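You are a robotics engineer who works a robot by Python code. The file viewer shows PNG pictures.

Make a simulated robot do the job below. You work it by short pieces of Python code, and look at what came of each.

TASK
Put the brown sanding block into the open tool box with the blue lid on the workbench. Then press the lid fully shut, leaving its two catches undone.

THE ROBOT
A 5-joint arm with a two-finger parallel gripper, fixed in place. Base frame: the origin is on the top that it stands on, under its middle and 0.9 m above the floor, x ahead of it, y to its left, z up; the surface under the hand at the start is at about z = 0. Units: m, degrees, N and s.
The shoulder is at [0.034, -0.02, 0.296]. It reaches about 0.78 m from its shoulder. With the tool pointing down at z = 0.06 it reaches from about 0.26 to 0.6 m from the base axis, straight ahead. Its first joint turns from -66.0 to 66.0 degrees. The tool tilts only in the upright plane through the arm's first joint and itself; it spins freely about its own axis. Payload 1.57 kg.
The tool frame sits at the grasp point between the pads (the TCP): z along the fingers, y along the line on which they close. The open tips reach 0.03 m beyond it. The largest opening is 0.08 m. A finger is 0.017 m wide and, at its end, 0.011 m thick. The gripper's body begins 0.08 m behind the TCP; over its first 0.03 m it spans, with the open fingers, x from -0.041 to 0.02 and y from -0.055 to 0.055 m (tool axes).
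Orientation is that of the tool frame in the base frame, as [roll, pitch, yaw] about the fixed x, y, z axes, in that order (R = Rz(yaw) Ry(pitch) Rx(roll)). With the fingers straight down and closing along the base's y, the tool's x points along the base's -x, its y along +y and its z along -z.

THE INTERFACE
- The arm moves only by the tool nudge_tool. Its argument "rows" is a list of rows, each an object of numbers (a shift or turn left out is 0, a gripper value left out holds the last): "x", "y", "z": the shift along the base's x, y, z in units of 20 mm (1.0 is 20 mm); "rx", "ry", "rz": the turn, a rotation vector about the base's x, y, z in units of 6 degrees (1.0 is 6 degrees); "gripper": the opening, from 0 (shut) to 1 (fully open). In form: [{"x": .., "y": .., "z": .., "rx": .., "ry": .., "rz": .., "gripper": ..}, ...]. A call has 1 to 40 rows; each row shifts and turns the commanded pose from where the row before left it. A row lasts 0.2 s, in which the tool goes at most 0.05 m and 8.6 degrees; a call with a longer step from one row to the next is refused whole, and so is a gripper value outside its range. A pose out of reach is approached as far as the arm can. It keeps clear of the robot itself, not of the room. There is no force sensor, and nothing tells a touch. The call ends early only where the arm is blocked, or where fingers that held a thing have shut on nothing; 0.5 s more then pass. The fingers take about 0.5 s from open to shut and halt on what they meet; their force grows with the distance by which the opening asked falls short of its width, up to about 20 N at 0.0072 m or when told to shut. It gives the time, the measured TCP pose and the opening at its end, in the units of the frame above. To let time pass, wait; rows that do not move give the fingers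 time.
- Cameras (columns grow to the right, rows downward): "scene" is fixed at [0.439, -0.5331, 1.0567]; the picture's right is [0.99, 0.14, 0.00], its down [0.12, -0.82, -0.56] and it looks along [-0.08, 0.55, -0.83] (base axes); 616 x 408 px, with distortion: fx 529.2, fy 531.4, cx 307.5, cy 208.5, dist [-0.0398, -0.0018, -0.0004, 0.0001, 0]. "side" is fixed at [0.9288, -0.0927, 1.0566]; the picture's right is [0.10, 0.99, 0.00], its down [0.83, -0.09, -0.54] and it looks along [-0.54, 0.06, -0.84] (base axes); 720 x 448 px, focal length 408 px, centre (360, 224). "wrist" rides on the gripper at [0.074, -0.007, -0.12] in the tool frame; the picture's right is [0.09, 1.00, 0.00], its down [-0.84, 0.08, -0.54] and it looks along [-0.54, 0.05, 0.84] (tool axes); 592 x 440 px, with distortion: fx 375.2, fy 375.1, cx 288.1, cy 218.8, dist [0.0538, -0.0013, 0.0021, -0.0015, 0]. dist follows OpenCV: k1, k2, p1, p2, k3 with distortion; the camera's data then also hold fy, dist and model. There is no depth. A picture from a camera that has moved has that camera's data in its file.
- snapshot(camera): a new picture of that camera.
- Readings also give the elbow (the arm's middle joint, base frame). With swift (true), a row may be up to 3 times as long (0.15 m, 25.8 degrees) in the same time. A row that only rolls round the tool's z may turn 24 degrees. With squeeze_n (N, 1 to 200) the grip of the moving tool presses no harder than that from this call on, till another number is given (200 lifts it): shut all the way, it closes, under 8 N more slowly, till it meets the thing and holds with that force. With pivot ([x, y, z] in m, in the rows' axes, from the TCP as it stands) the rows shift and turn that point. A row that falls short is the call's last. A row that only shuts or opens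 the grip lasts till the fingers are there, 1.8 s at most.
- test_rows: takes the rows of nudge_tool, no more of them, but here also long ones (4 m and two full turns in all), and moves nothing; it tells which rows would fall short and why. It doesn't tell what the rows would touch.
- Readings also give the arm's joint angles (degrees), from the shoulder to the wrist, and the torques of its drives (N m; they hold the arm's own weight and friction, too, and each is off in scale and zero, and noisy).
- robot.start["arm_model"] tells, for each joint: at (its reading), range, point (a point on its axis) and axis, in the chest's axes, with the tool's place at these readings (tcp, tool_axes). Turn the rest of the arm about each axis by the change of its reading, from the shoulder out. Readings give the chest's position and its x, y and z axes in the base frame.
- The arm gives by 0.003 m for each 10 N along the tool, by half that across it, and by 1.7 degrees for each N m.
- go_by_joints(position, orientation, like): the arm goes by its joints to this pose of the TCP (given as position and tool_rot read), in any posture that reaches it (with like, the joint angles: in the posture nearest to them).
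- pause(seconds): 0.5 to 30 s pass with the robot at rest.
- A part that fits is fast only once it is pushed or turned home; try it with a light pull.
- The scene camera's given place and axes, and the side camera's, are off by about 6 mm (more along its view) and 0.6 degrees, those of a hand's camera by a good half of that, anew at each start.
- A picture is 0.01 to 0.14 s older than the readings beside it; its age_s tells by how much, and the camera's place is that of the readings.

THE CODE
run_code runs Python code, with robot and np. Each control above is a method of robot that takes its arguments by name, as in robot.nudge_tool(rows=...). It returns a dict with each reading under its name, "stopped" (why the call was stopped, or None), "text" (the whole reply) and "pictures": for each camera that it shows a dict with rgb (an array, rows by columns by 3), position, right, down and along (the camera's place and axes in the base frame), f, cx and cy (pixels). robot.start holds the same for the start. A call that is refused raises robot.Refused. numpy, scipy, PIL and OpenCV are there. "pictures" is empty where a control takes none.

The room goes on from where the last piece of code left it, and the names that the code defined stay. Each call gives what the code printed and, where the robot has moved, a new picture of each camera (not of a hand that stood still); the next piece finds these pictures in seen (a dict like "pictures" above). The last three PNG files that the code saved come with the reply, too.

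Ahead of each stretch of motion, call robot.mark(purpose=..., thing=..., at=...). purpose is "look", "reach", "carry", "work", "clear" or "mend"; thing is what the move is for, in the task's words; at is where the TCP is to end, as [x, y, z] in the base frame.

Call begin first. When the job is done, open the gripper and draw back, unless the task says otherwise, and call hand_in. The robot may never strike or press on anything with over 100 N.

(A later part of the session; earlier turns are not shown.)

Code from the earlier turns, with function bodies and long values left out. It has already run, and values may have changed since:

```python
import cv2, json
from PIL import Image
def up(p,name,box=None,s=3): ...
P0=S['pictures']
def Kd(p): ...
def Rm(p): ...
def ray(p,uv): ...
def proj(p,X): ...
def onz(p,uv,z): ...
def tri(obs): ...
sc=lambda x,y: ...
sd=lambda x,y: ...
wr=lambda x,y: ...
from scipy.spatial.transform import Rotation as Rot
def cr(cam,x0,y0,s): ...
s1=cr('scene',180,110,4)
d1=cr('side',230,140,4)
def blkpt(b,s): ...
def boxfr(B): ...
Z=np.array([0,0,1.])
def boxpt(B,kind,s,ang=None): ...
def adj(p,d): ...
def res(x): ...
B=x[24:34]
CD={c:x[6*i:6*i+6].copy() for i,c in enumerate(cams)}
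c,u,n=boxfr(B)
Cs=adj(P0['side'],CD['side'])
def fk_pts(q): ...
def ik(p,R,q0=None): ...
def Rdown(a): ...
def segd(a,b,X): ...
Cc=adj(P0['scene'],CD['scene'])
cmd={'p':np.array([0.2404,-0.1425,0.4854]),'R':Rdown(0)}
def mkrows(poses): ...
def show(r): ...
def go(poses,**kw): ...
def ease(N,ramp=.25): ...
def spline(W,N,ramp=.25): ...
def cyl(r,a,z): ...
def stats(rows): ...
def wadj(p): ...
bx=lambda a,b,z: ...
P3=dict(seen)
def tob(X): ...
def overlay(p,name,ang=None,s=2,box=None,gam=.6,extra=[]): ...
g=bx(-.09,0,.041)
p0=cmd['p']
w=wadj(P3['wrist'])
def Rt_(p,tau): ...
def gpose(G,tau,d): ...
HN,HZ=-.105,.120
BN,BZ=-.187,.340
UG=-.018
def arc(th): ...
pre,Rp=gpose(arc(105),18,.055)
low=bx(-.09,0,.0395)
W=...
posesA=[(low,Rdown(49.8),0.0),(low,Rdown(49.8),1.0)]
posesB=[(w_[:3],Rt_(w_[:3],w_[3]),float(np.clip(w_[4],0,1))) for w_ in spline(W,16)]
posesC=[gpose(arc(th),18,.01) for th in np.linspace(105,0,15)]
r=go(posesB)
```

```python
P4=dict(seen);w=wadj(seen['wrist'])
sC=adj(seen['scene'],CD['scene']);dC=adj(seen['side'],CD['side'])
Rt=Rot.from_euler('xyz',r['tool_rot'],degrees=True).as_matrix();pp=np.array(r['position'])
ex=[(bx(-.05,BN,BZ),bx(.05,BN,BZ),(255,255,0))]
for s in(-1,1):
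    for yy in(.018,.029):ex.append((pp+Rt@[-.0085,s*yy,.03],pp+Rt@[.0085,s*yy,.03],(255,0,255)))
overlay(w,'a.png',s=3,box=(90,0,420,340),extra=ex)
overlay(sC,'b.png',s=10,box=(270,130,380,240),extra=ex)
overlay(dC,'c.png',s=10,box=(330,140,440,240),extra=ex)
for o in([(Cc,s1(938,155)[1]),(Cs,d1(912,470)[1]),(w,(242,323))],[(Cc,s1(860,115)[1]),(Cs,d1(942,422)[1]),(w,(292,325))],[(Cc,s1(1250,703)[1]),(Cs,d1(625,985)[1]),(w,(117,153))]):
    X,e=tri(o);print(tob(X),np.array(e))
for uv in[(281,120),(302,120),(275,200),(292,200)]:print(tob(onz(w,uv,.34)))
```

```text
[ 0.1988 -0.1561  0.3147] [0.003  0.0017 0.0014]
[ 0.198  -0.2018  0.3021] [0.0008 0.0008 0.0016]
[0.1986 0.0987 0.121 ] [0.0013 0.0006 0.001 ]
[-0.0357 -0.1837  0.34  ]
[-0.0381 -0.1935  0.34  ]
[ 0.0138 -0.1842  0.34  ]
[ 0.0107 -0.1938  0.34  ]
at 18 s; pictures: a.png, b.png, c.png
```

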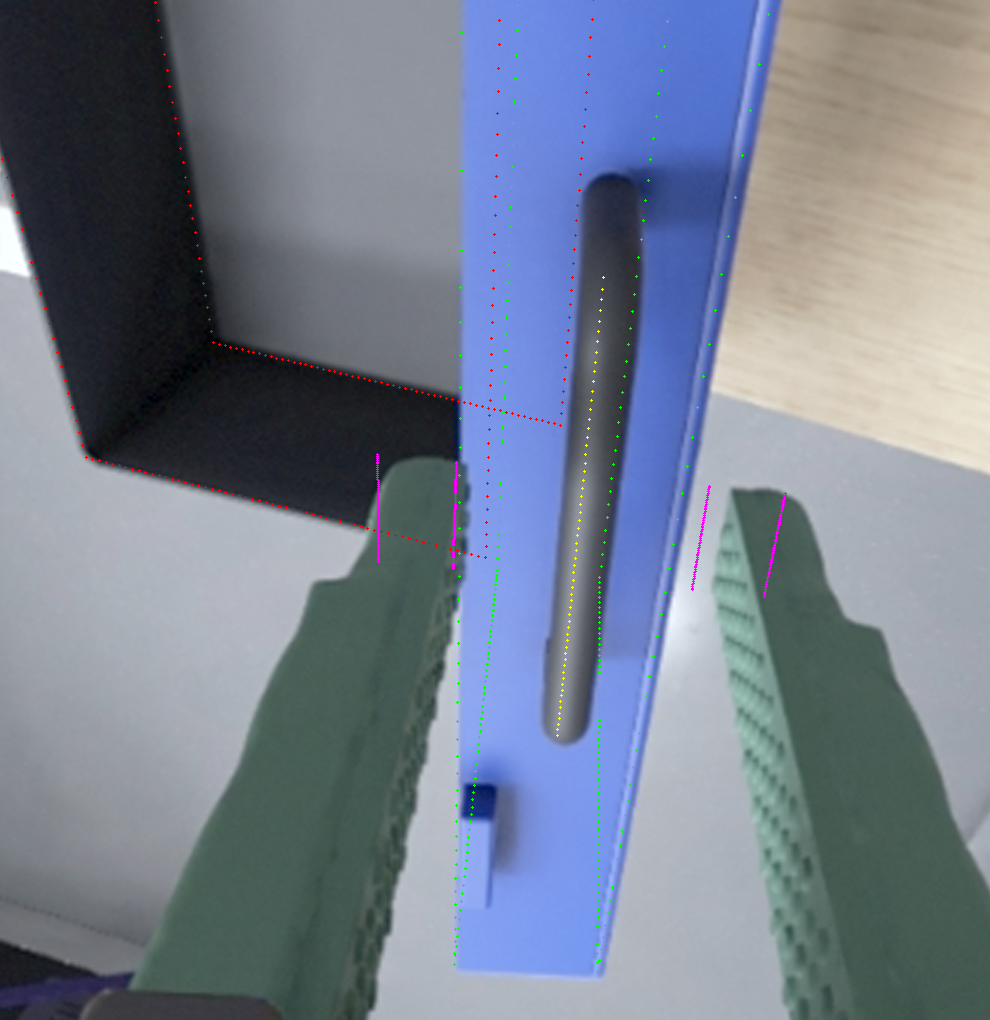

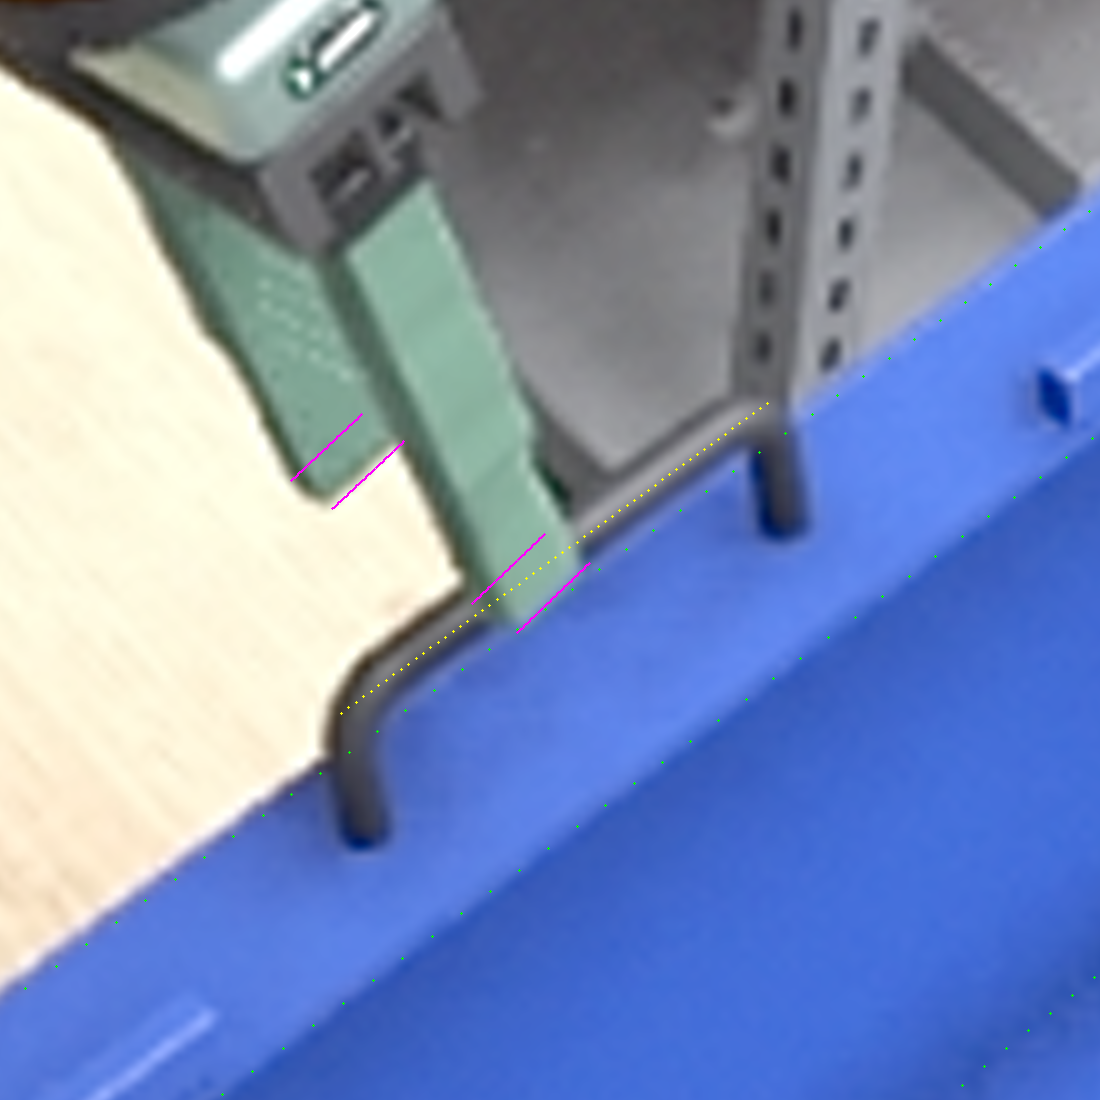

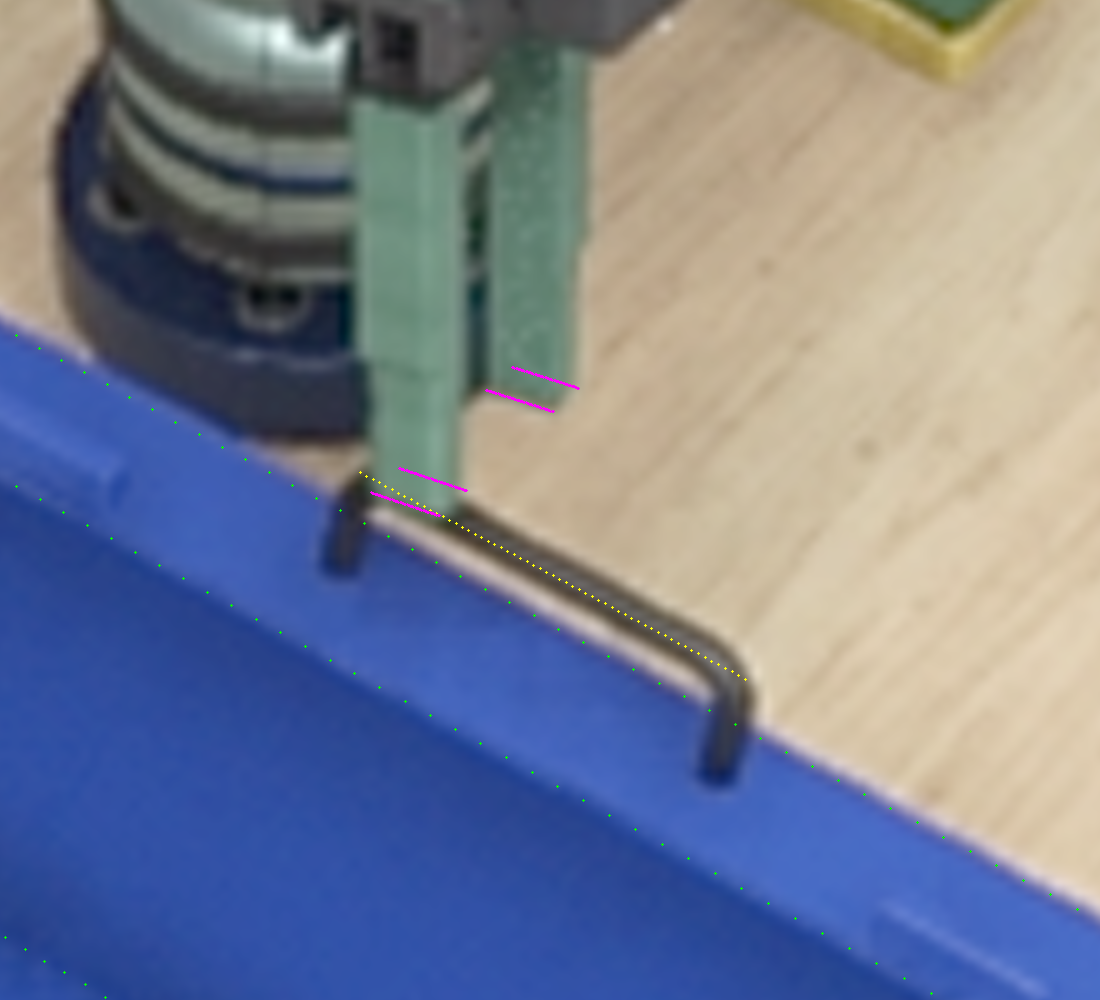

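```python
HN,HZ=-.1055,.120;BN,BZ=-.1875,.341
g,Rg=gpose(arc(105),18,.011);p0=cmd['p']
robot.mark(purpose='reach',thing='blue lid of the tool box (its handle)',at=g.tolist())
r=go([(p0+(g-p0)*s,Rg,.45-.12*s) for s in ease(4,.4)]+[(g,Rg,0.0)],squeeze_n=14)
print(tob(r['position']),tob(g))
```

```text
{'stopped': None, 'time_s': 21.1, 'position': [0.3813, -0.0007, 0.3506], 'tool_rot': [-165.6, 11.3, -127.3], 'opening': 0.01, 'joint angles': [0.3, -11.8, 0.0, 106.0, 0.0, 67.8, -51.5], 'joint torques': [0.06, -2.78, -0.05, -3.08, 0.0, 0.45, 0.06]}
cmd [ 0.381  -0.0016  0.3515]
[-0.0193 -0.1904  0.3506] [-0.0202 -0.1901  0.3515]
at 21 s; pictures: scene, wrist, side
```

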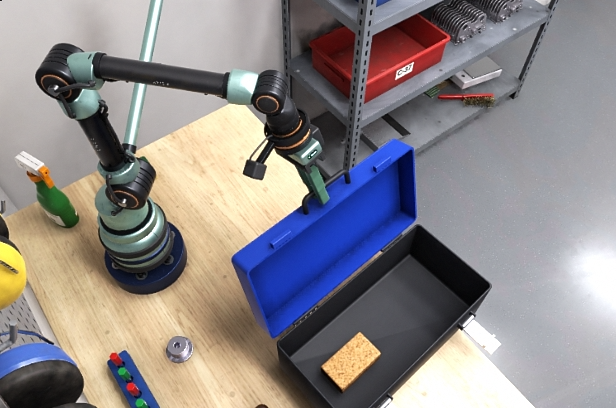

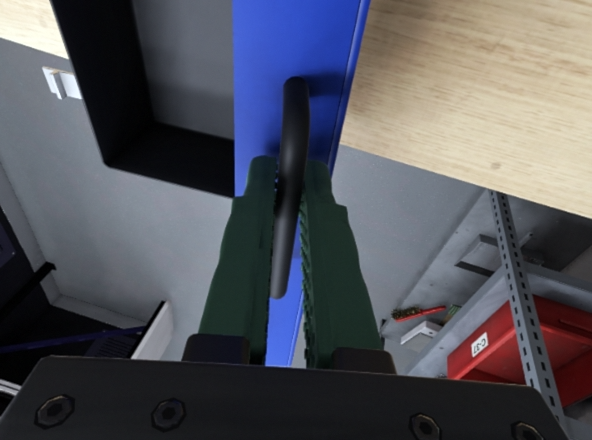

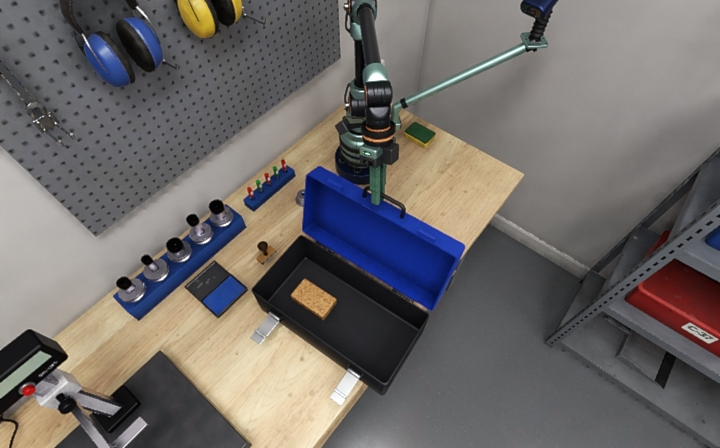

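```python
P5=dict(seen)
robot.mark(purpose='work',thing='blue lid of the tool box',at=gpose(arc(0),18,.011)[0].tolist())
poses=[(*gpose(arc(105-70*s),18,.011),0.0) for s in ease(15,.25)]
stats(mkrows(poses))
r=go(poses)
print(tob(r['position']),tob(cmd['p']))
```

```text
15 max step 0.023432262869323112 max turn 0.5639428937786546
{'stopped': None, 'time_s': 24.6, 'position': [0.581, -0.1711, 0.2825], 'tool_rot': [-163.7, 6.8, -128.4], 'opening': 0.01, 'joint angles': [16.5, 44.7, 0.0, 45.1, 0.0, 72.5, -67.1], 'joint torques': [-0.08, -7.23, 0.0, -3.02, 0.0, -0.11, -0.34]}
cmd [ 0.5809 -0.1696  0.2831]
[-0.0205  0.0721  0.2825] [-0.0194  0.071   0.2831]
at 25 s; pictures: scene, wrist, side
```

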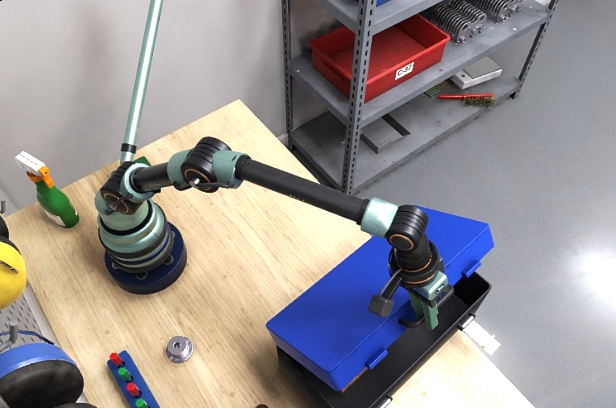

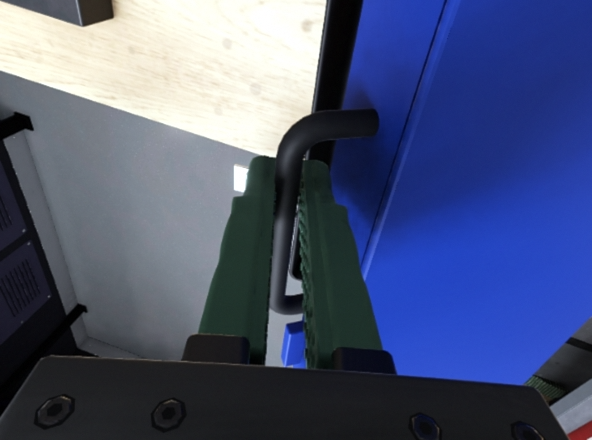

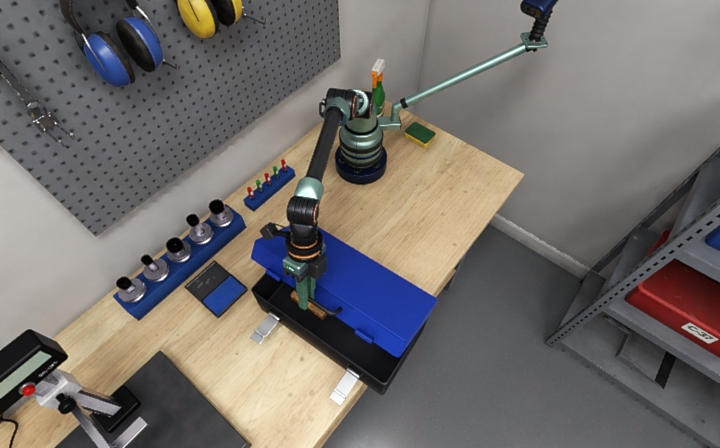

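```python
P6=dict(seen)
robot.mark(purpose='work',thing='blue lid of the tool box',at=gpose(arc(1),18,.011)[0].tolist())
poses=[(*gpose(arc(th),18,.011),0.0) for th in[33,29,24,19,14,10,6.8,4.2,2.3,1]]
r=go(poses)
print(tob(r['position']),tob(cmd['p']))
```

```text
{'stopped': None, 'time_s': 26.9, 'position': [0.6227, -0.2055, 0.1552], 'tool_rot': [-163.3, 6.3, -128.5], 'opening': 0.01, 'joint angles': [18.3, 67.2, 0.0, 29.8, 0.0, 65.2, -68.7], 'joint torques': [-0.53, -8.48, -0.12, -3.45, 0.0, -0.32, -0.19]}
cmd [ 0.6227 -0.2047  0.1566]
[-0.0198  0.1261  0.1552] [-0.0193  0.1256  0.1566]
at 27 s; pictures: scene, wrist, side
```

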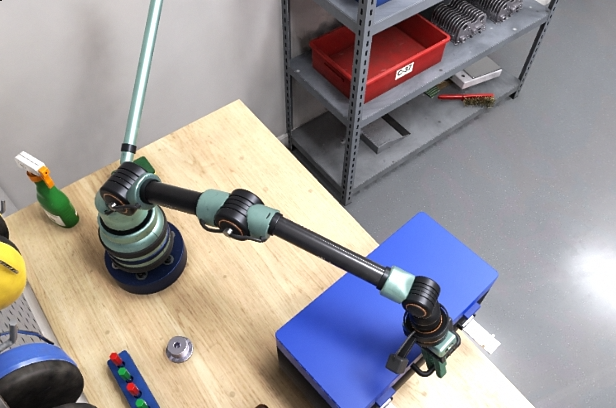

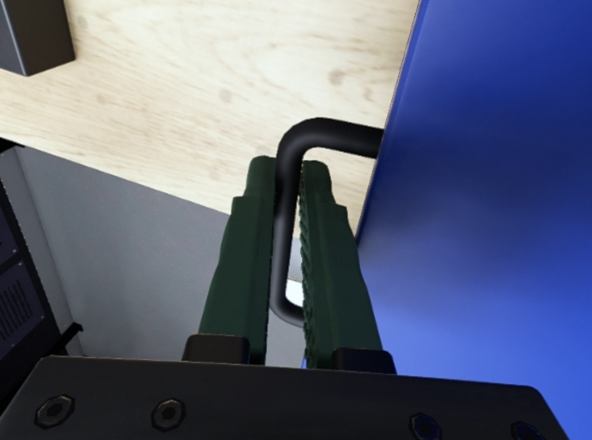

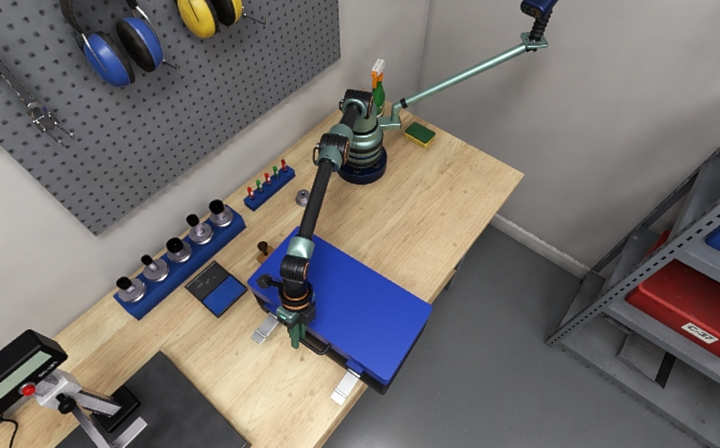

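```python
P7=dict(seen)
def upg(p,name,box,s,gam=.55):
    q=dict(p);q['rgb']=255*(np.asarray(p['rgb'])/255.)**gam;up(q,name,box,s)
upg(seen['side'],'a.png',(240,260,410,410),7)
upg(seen['scene'],'b.png',(265,300,465,408),6)
overlay(wadj(seen['wrist']),'c.png',ang=np.radians(.8),s=3,box=(190,60,450,380))
```

```text
at 27 s; pictures: a.png, b.png, c.png
```

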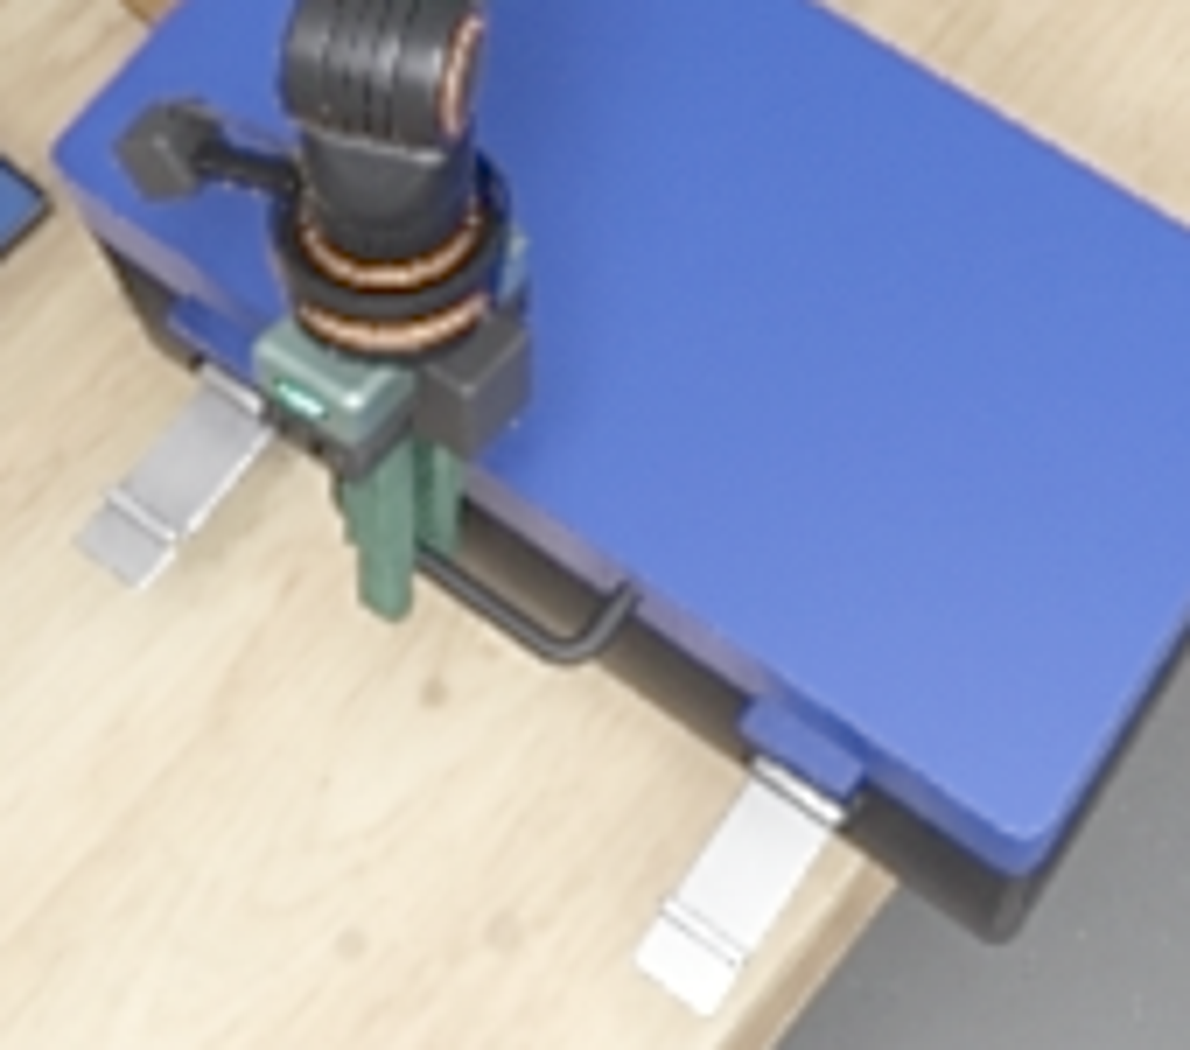

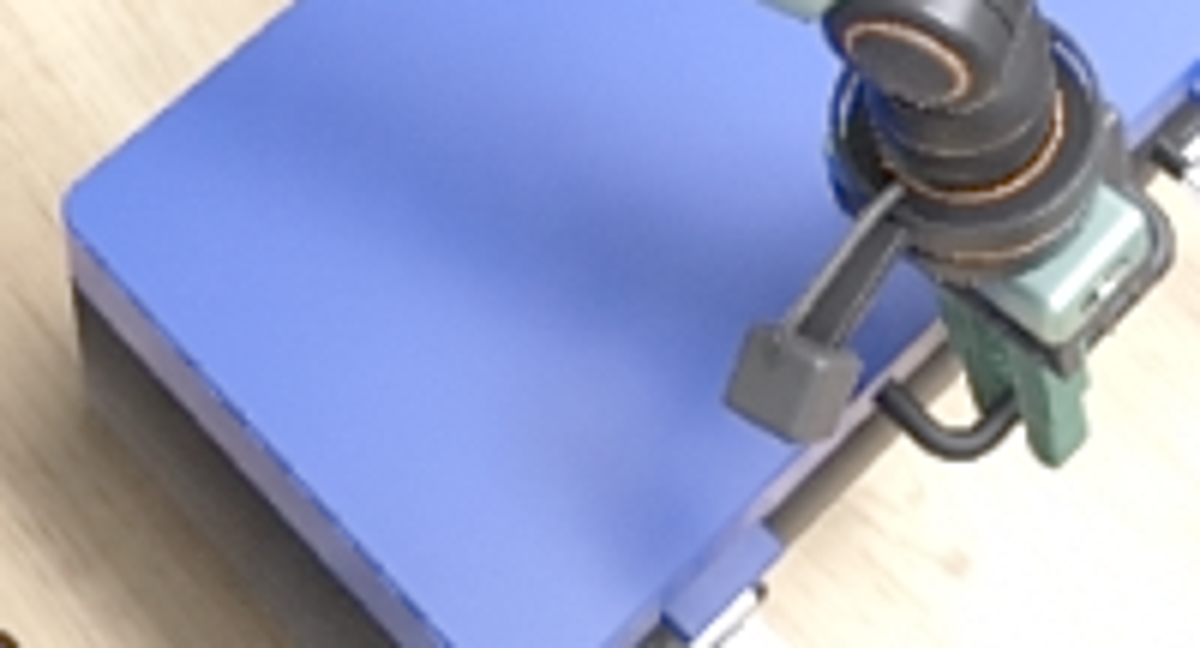

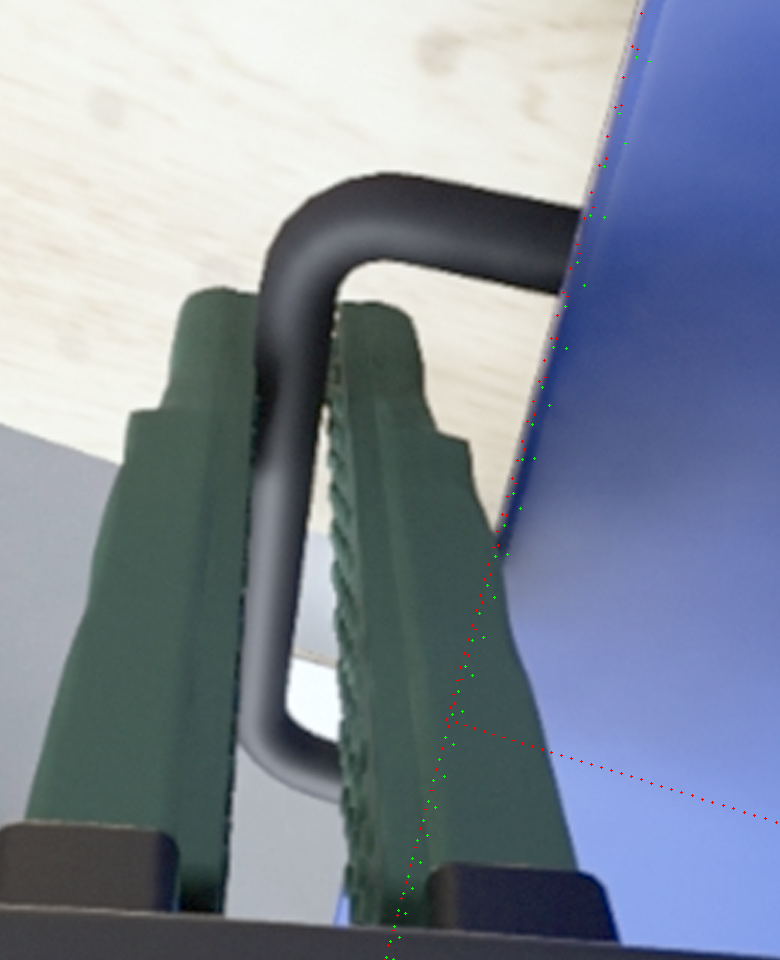

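```python
p0,Rc=cmd['p'].copy(),cmd['R'].copy();tip0=p0+.03*Rc[:,2]
PU,PN=-.015,.07
W=[[*tip0,18,.185],[*(tip0-.025*Rc[:,2]),18,.185],[*(tip0-.055*Rc[:,2]),17,.185],[*bx(-.02,.097,.197),14.5,.1],[*bx(PU,PN,.185),10,0]]
pl=[(*gpose(w_[:3],w_[3],.03),float(np.clip(w_[4],0,1))) for w_ in spline(W,9,.3)]
pr=gpose(bx(PU,PN,.155),10,.03)
t=robot.test_rows(rows=mkrows(pl+[pr]));print(t['text']);assert 'every row is in reach' in t['text']
robot.mark(purpose='clear',thing='handle of the blue lid',at=p0.tolist())
r=go([(p0,Rc,.185)])
assert r['opening']>.0125
robot.mark(purpose='reach',thing='blue lid of the tool box',at=pl[-1][0].tolist())
r=go(pl)
```

```text
every row is in reach
{'stopped': None, 'time_s': 27.9, 'position': [0.6224, -0.2066, 0.1567], 'tool_rot': [-163.2, 6.4, -128.2], 'opening': 0.0156, 'joint angles': [18.2, 66.8, 0.0, 30.5, 0.0, 64.8, -69.0], 'joint torques': [0.46, -7.47, -0.1, -3.86, 0.01, -0.66, -0.03]}
cmd [ 0.6227 -0.2047  0.1566]
{'stopped': None, 'time_s': 30.2, 'position': [0.5772, -0.1641, 0.215], 'tool_rot': [-171.0, 4.0, -129.4], 'opening': 0.0006, 'joint angles': [15.9, 53.3, 0.0, 42.0, 0.0, 74.9, -66.2], 'joint torques': [0.3, -6.93, 0.01, -3.31, 0.01, -0.07, -0.06]}
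cmd [ 0.5779 -0.1641  0.2145]
at 30 s; pictures: scene, wrist, side
```

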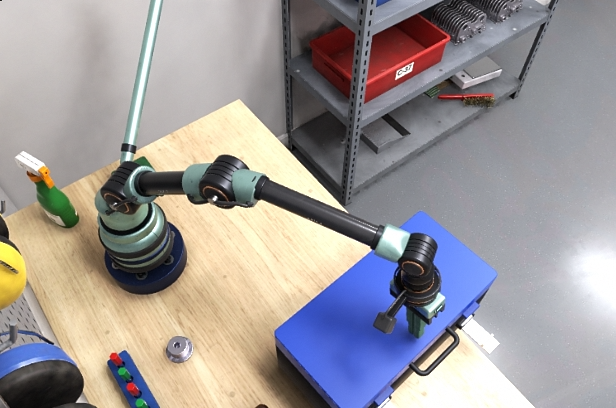

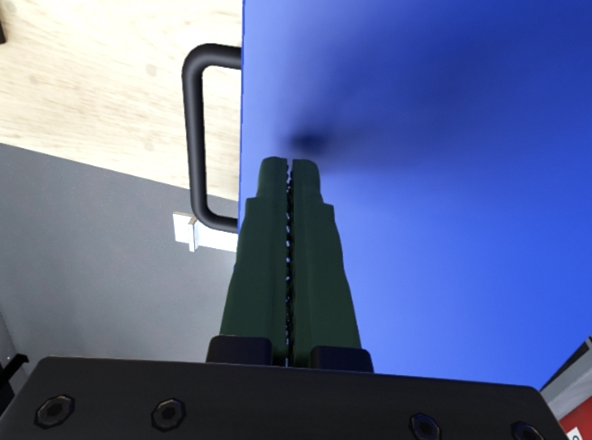

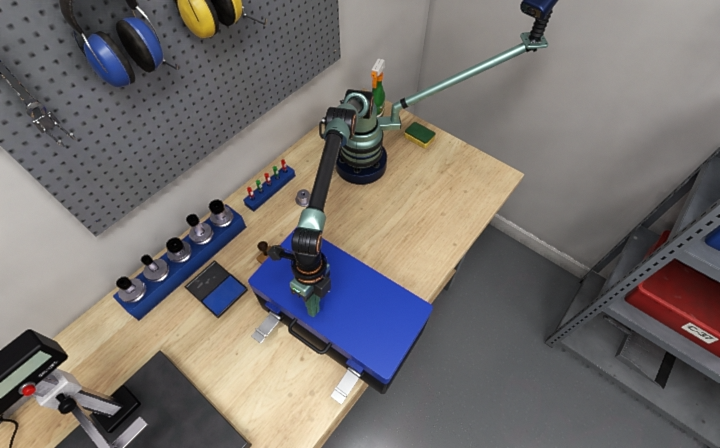

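```python
P8=dict(seen);r8=r
pl=[(*gpose(bx(PU,PN,z),10,.03),0.0) for z in[.179,.173,.169,.1655,.1625,.1605,.1605]]
robot.mark(purpose='work',thing='blue lid of the tool box',at=pl[-1][0].tolist())
r=go(pl)
Rt=Rot.from_euler('xyz',r['tool_rot'],degrees=True).as_matrix();print('tip',tob(np.array(r['position'])+.03*Rt[:,2]))
print('F~',(r['joint torques'][1]-r8['joint torques'][1])/.565)
```

```text
{'stopped': None, 'time_s': 31.7, 'position': [0.5788, -0.1639, 0.1997], 'tool_rot': [-170.8, 4.1, -129.5], 'opening': 0.0001, 'joint angles': [15.9, 53.1, 0.0, 45.3, 0.0, 71.5, -66.2], 'joint torques': [0.82, 0.12, -0.15, 0.42, 0.03, -0.98, -0.08]}
cmd [ 0.5779 -0.1641  0.19  ]
tip [-0.0142  0.0705  0.1702]
F~ 12.47787610619469
at 32 s; pictures: scene, wrist, side
```

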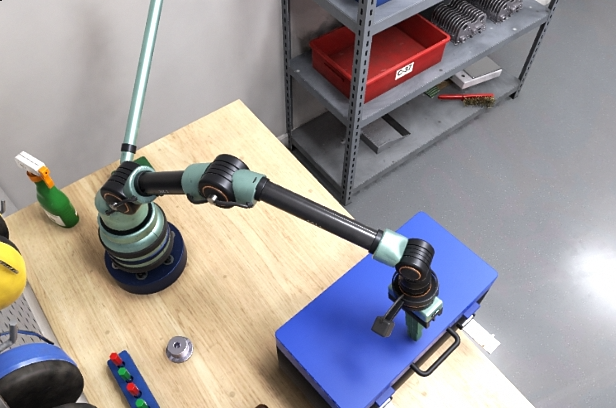

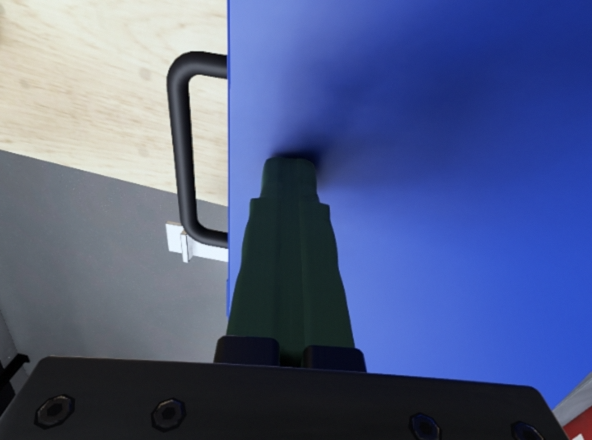

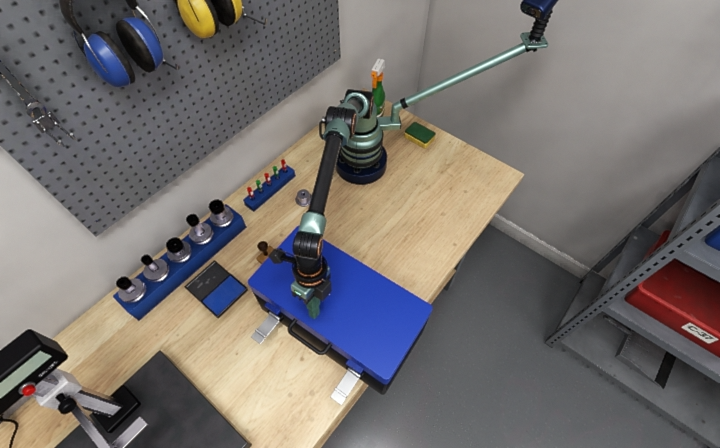

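```python
P9=dict(seen);r9=r
def strip(Ps,cam,box,s,name,gam=.6):
    ims=[]
    for P in Ps:
        a=(255*(np.asarray(P[cam]['rgb'])/255.)**gam).astype(np.uint8)[box[1]:box[3],box[0]:box[2]]
        ims.append(cv2.resize(a,None,fx=s,fy=s,interpolation=cv2.INTER_CUBIC))
    Image.fromarray(np.hstack(ims)).save(name)
def shift(Pa,Pb,cam,box):
    f=lambda P:cv2.cvtColor(np.asarray(P[cam]['rgb']).astype(np.uint8),cv2.COLOR_RGB2GRAY).astype(np.float32)
    a=f(Pa)[box[1]:box[3],box[0]:box[2]];M=np.array([[1,0,box[0]],[0,1,box[1]]],np.float32)
    cc,M=cv2.findTransformECC(a,f(Pb),M,cv2.MOTION_TRANSLATION,(3,100,1e-6),None,3);return (M[:,2]-box[:2]).round(2),round(cc,3)
regs={'lid corner':('scene',(484,256,506,279)),'handle':('scene',(412,362,444,382)),'catch':('scene',(472,322,505,358)),'lid corner s':('side',(244,268,260,288)),'handle s':('side',(296,340,328,360)),'catch s':('side',(326,378,356,408))}
for k,(cam,b) in regs.items():print(k,shift(P7,P8,cam,b) if 'handle' not in k else '',shift(P8,P9,cam,b), shift(P0,P9,cam,b) if 'catch' in k else '')
X=boxpt(B,'l',(1,1,1),0);print('px per mm',proj(Cc,X+Z*.001)-proj(Cc,X),proj(Cc,X))
strip([P0,P7,P8,P9],'scene',(470,255,505,310),10,'a.png')
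strip([P0,P7,P8,P9],'side',(242,268,277,318),10,'b.png')
overlay(adj(seen['scene'],CD['scene']),'c.png',ang=0,s=5,box=(265,200,510,408))
```

```text
lid corner (array([-0.85, -0.54]), 0.939) (array([0.41, 0.12]), 0.968) 
handle  (array([0.93, 0.53]), 0.997) 
catch (array([-0.99, -0.55]), 0.996) (array([0.63, 0.27]), 0.996) (array([-0.97, -0.91]), 0.998)
lid corner s (array([ 0.41, -0.4 ]), 0.989) (array([0.01, 0.19]), 0.993) 
handle s  (array([-0.39,  0.6 ]), 0.998) 
catch s (array([ 0.36, -0.86]), 0.995) (array([-0.18,  0.41]), 0.994) (array([ 0.66, -0.88]), 0.995)
px per mm [[ 0.1583 -0.2445]] [[498.8736 274.249 ]]
at 32 s; pictures: a.png, b.png, c.png
```

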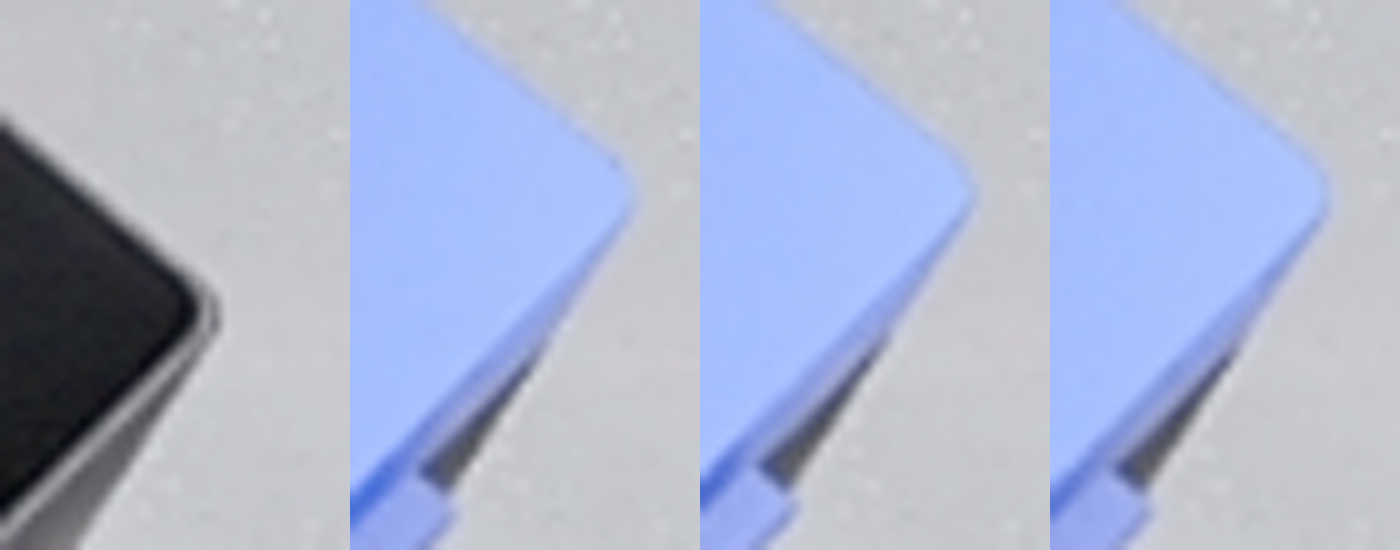

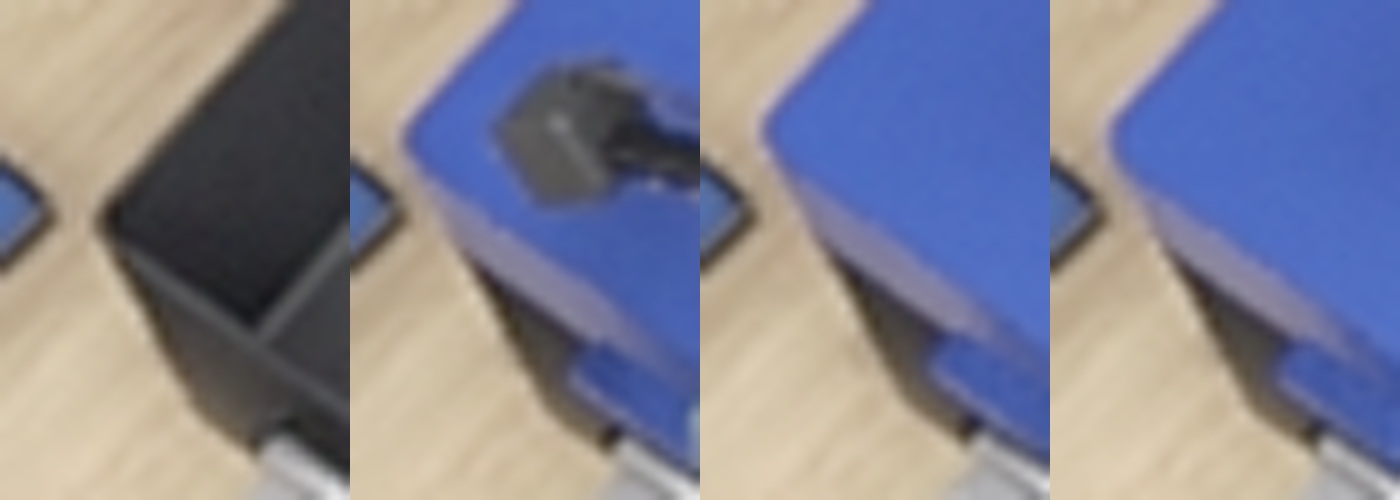

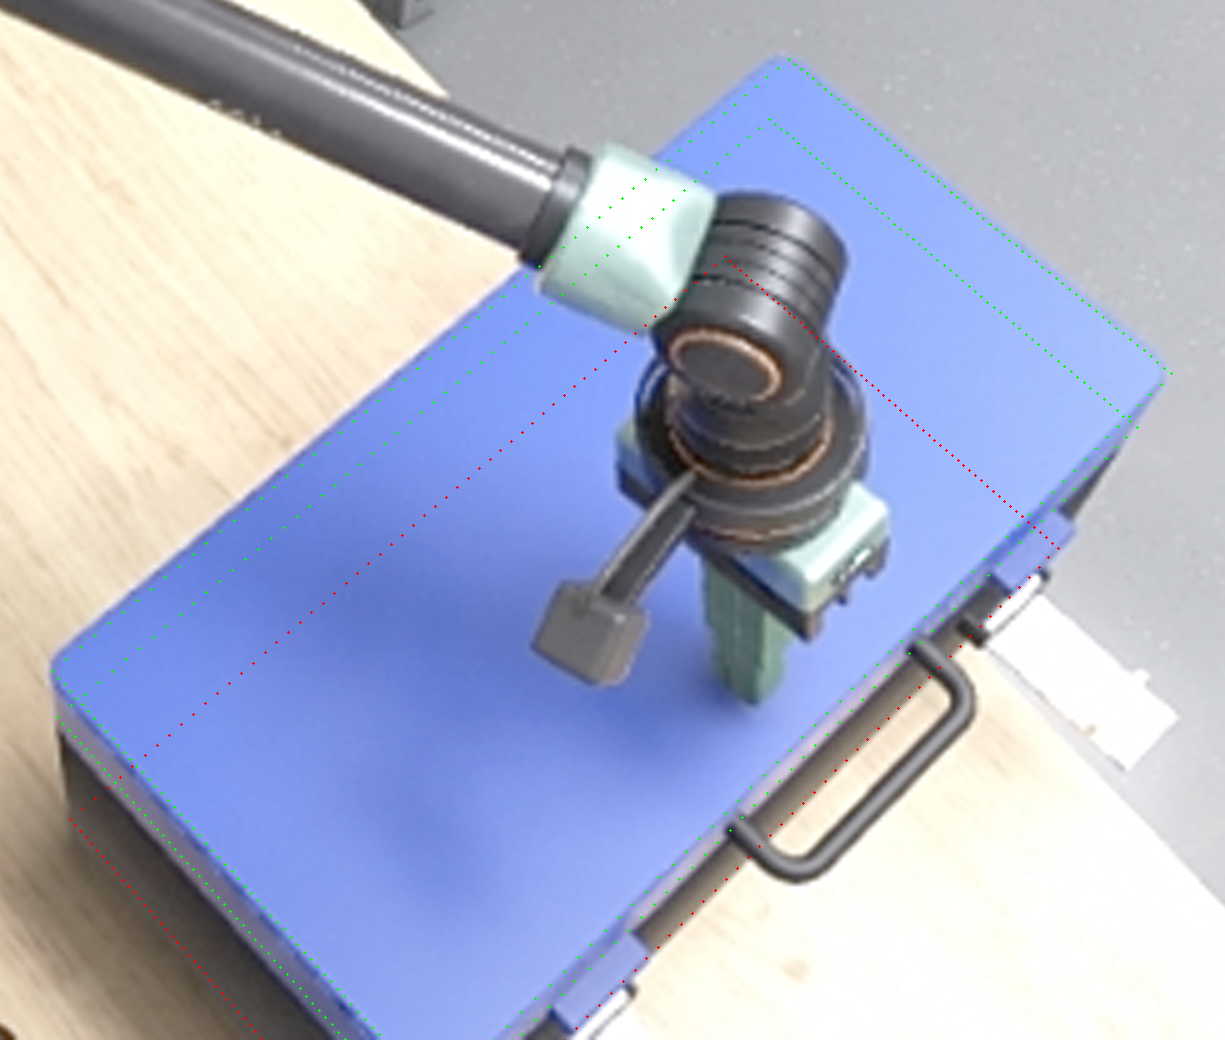

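```python
pl=[(*gpose(bx(PU,PN,z),10,.03),0.0) for z in[.1575,.1545,.152,.152]]
robot.mark(purpose='work',thing='blue lid of the tool box',at=pl[-1][0].tolist())
r=go(pl)
Rt=Rot.from_euler('xyz',r['tool_rot'],degrees=True).as_matrix();print('tip',tob(np.array(r['position'])+.03*Rt[:,2]))
print('F~',(r['joint torques'][1]-r8['joint torques'][1])/.565)
```

```text
{'stopped': None, 'time_s': 32.6, 'position': [0.5787, -0.1639, 0.1995], 'tool_rot': [-170.4, 4.2, -129.4], 'opening': 0.0001, 'joint angles': [15.9, 52.8, 0.0, 45.8, 0.0, 71.0, -66.2], 'joint torques': [1.3, 5.87, -0.01, 3.47, 0.01, -1.46, -0.07]}
cmd [ 0.5779 -0.1641  0.1815]
tip [-0.0142  0.0707  0.17  ]
F~ 22.65486725663717
at 33 s; pictures: scene, wrist, side
```

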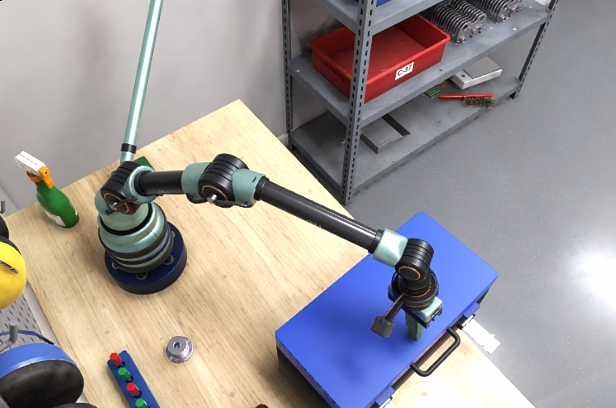

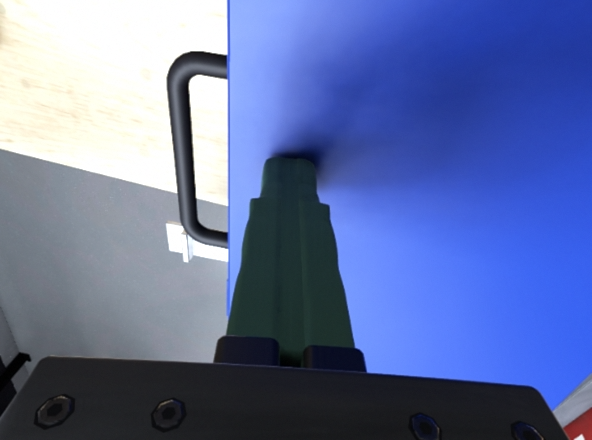

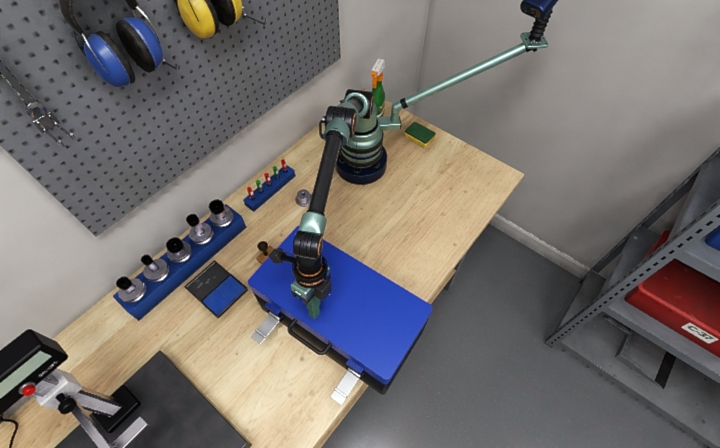

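```python
from scipy.ndimage import map_coordinates
P10=dict(seen)
def edge(P,cam,a,b,half=3.5,mode='blue',skip=None):
    p=adj(P[cam],CD[cam]);im=(np.asarray(p['rgb'])/255.)
    f=im[...,2]-im[...,0] if mode=='blue' else im.mean(2)
    A,Bq=proj(p,np.array([a,b]));d=(Bq-A)/np.linalg.norm(Bq-A);nn=np.array([-d[1],d[0]]);s=np.linspace(-half,half,57);out=[]
    for t in np.linspace(0,1,70):
        if skip and skip[0]<t<skip[1]:continue
        q=proj(p,a+(b-a)*t)[0];xy=q+s[:,None]*nn;v=map_coordinates(f,[xy[:,1],xy[:,0]],order=3)
        g_=np.gradient(v)*np.sign(v[-1]-v[0]);g_=np.clip(g_-.3*g_.max(),0,None)
        out.append(tob(onz(p,q+nn*(g_@s/g_.sum()),a[2])))
    return np.array(out)
def fitl(E,ax):
    X,Y=E[:,ax],E[:,1-ax];m=np.ones(len(X),bool)
    for _ in range(4):
        k=np.polyfit(X[m],Y[m],1);e=Y-np.polyval(k,X);m=abs(e)<2.2*e[m].std()
    return 'slope %.2f deg, offset %.4f, sd %.4f'%(np.degrees(k[0]),k[1],e[m].std())
def lidcheck(P):
    print('lid +u end (scene)',fitl(edge(P,'scene',bx(.2,-.085,.167),bx(.2,.08,.167)),1))
    print('lid -u end (side)',fitl(edge(P,'side',bx(-.2,-.06,.167),bx(-.2,.08,.167),skip=(.05,.55)),1))
    print('lid back (scene)',fitl(edge(P,'scene',bx(-.18,-.102,.167),bx(.18,-.102,.167),skip=(.55,.85)),0))
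    print('lid back (side)',fitl(edge(P,'side',bx(-.1,-.102,.167),bx(.18,-.102,.167)),0))
lidcheck(P10)
print('rim +u end (scene)',fitl(edge(P0,'scene',bx(.198,-.085,.12),bx(.198,.08,.12),mode='g'),1))
print('rim -u end (side)',fitl(edge(P0,'side',bx(-.198,-.085,.12),bx(-.198,.08,.12),mode='g'),1))
print('open lid back (scene)',fitl(edge(P0,'scene',bx(-.18,-.2,.302),bx(.18,-.2,.302),skip=(.35,.75)),0))
```

```text
lid +u end (scene) slope 0.26 deg, offset 0.1996, sd 0.0000
lid -u end (side) slope 0.12 deg, offset -0.2010, sd 0.0004
lid back (scene) slope -0.20 deg, offset -0.1015, sd 0.0001
lid back (side) slope 0.07 deg, offset -0.1004, sd 0.0001
rim +u end (scene) slope 0.07 deg, offset 0.1981, sd 0.0001
rim -u end (side) slope -0.07 deg, offset -0.2006, sd 0.0002
open lid back (scene) slope -0.02 deg, offset -0.2027, sd 0.0001
at 33 s; pictures: none, as the robot has not moved
```

```python
W=[[*bx(PU,PN,.152),10,0],[*bx(PU,PN,.19),10,0],[*bx(-.03,.035,.26),8,.6],[*bx(-.065,-.05,.34),3,1]]
pl=[(*gpose(w_[:3],w_[3],.03),float(np.clip(w_[4],0,1))) for w_ in spline(W,10,.35)]
t=robot.test_rows(rows=mkrows(pl));print(t['text']);assert 'every row is in reach' in t['text']
robot.mark(purpose='clear',thing='blue lid of the tool box',at=pl[-1][0].tolist())
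r=go(pl)
```

```text
every row is in reach
{'stopped': None, 'time_s': 35.0, 'position': [0.4564, -0.1269, 0.3706], 'tool_rot': [-177.5, 1.1, -130.0], 'opening': 0.0794, 'joint angles': [15.5, 24.1, 0.0, 58.2, 0.0, 94.8, -65.4], 'joint torques': [0.31, -5.0, -0.06, -3.27, -0.03, -0.04, -0.04]}
cmd [ 0.4575 -0.1258  0.37  ]
at 35 s; pictures: scene, wrist, side
```

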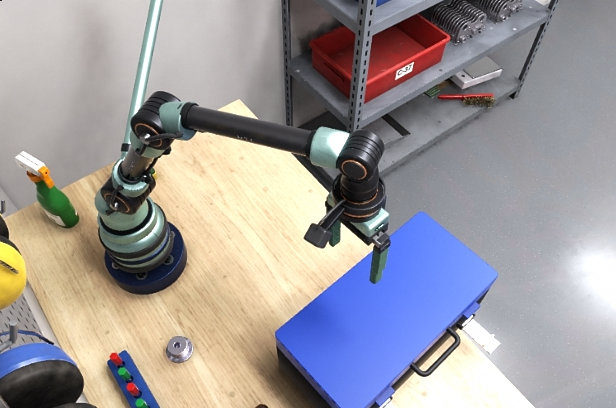

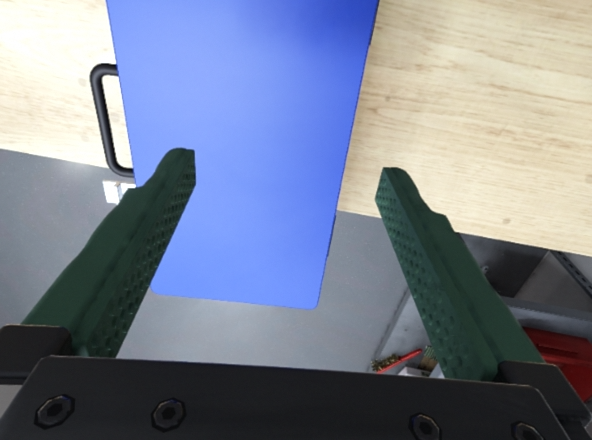

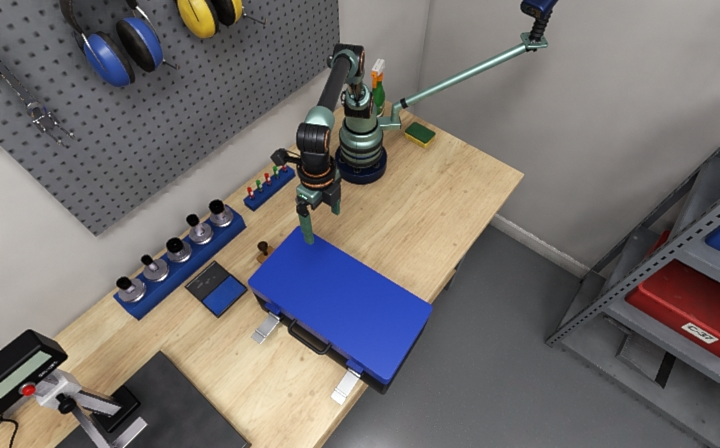

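```python
P11=dict(seen);lidcheck(P11)
for k,(cam,b) in regs.items():print(k,shift(P10,P11,cam,b))
upg(seen['side'],'a.png',(235,220,445,415),5)
```

```text
lid +u end (scene) slope 0.26 deg, offset 0.1996, sd 0.0001
lid -u end (side) slope 0.10 deg, offset -0.2010, sd 0.0004
lid back (scene) slope -0.21 deg, offset -0.1015, sd 0.0001
lid back (side) slope 0.10 deg, offset -0.1005, sd 0.0001
lid corner (array([-0.12, -0.05]), 0.976)
handle (array([0.05, 0.02]), 0.999)
catch (array([0.02, 0.01]), 1.0)
lid corner s (array([ 0.11, -0.12]), 0.999)
handle s (array([-0.09, -0.01]), 0.999)
catch s (array([-0.06, -0.03]), 0.999)
at 35 s; pictures: a.png
```

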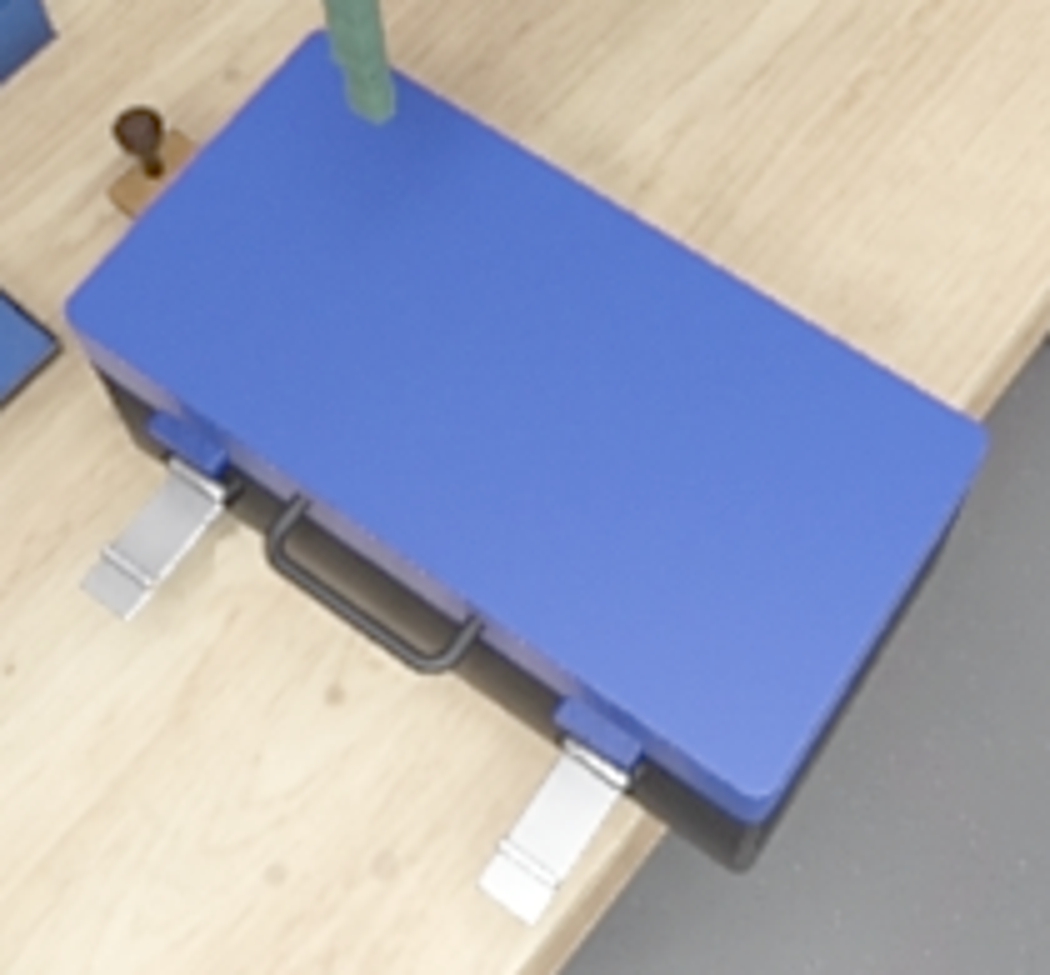

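Request:
hand_in()

```text
Handed in.
```

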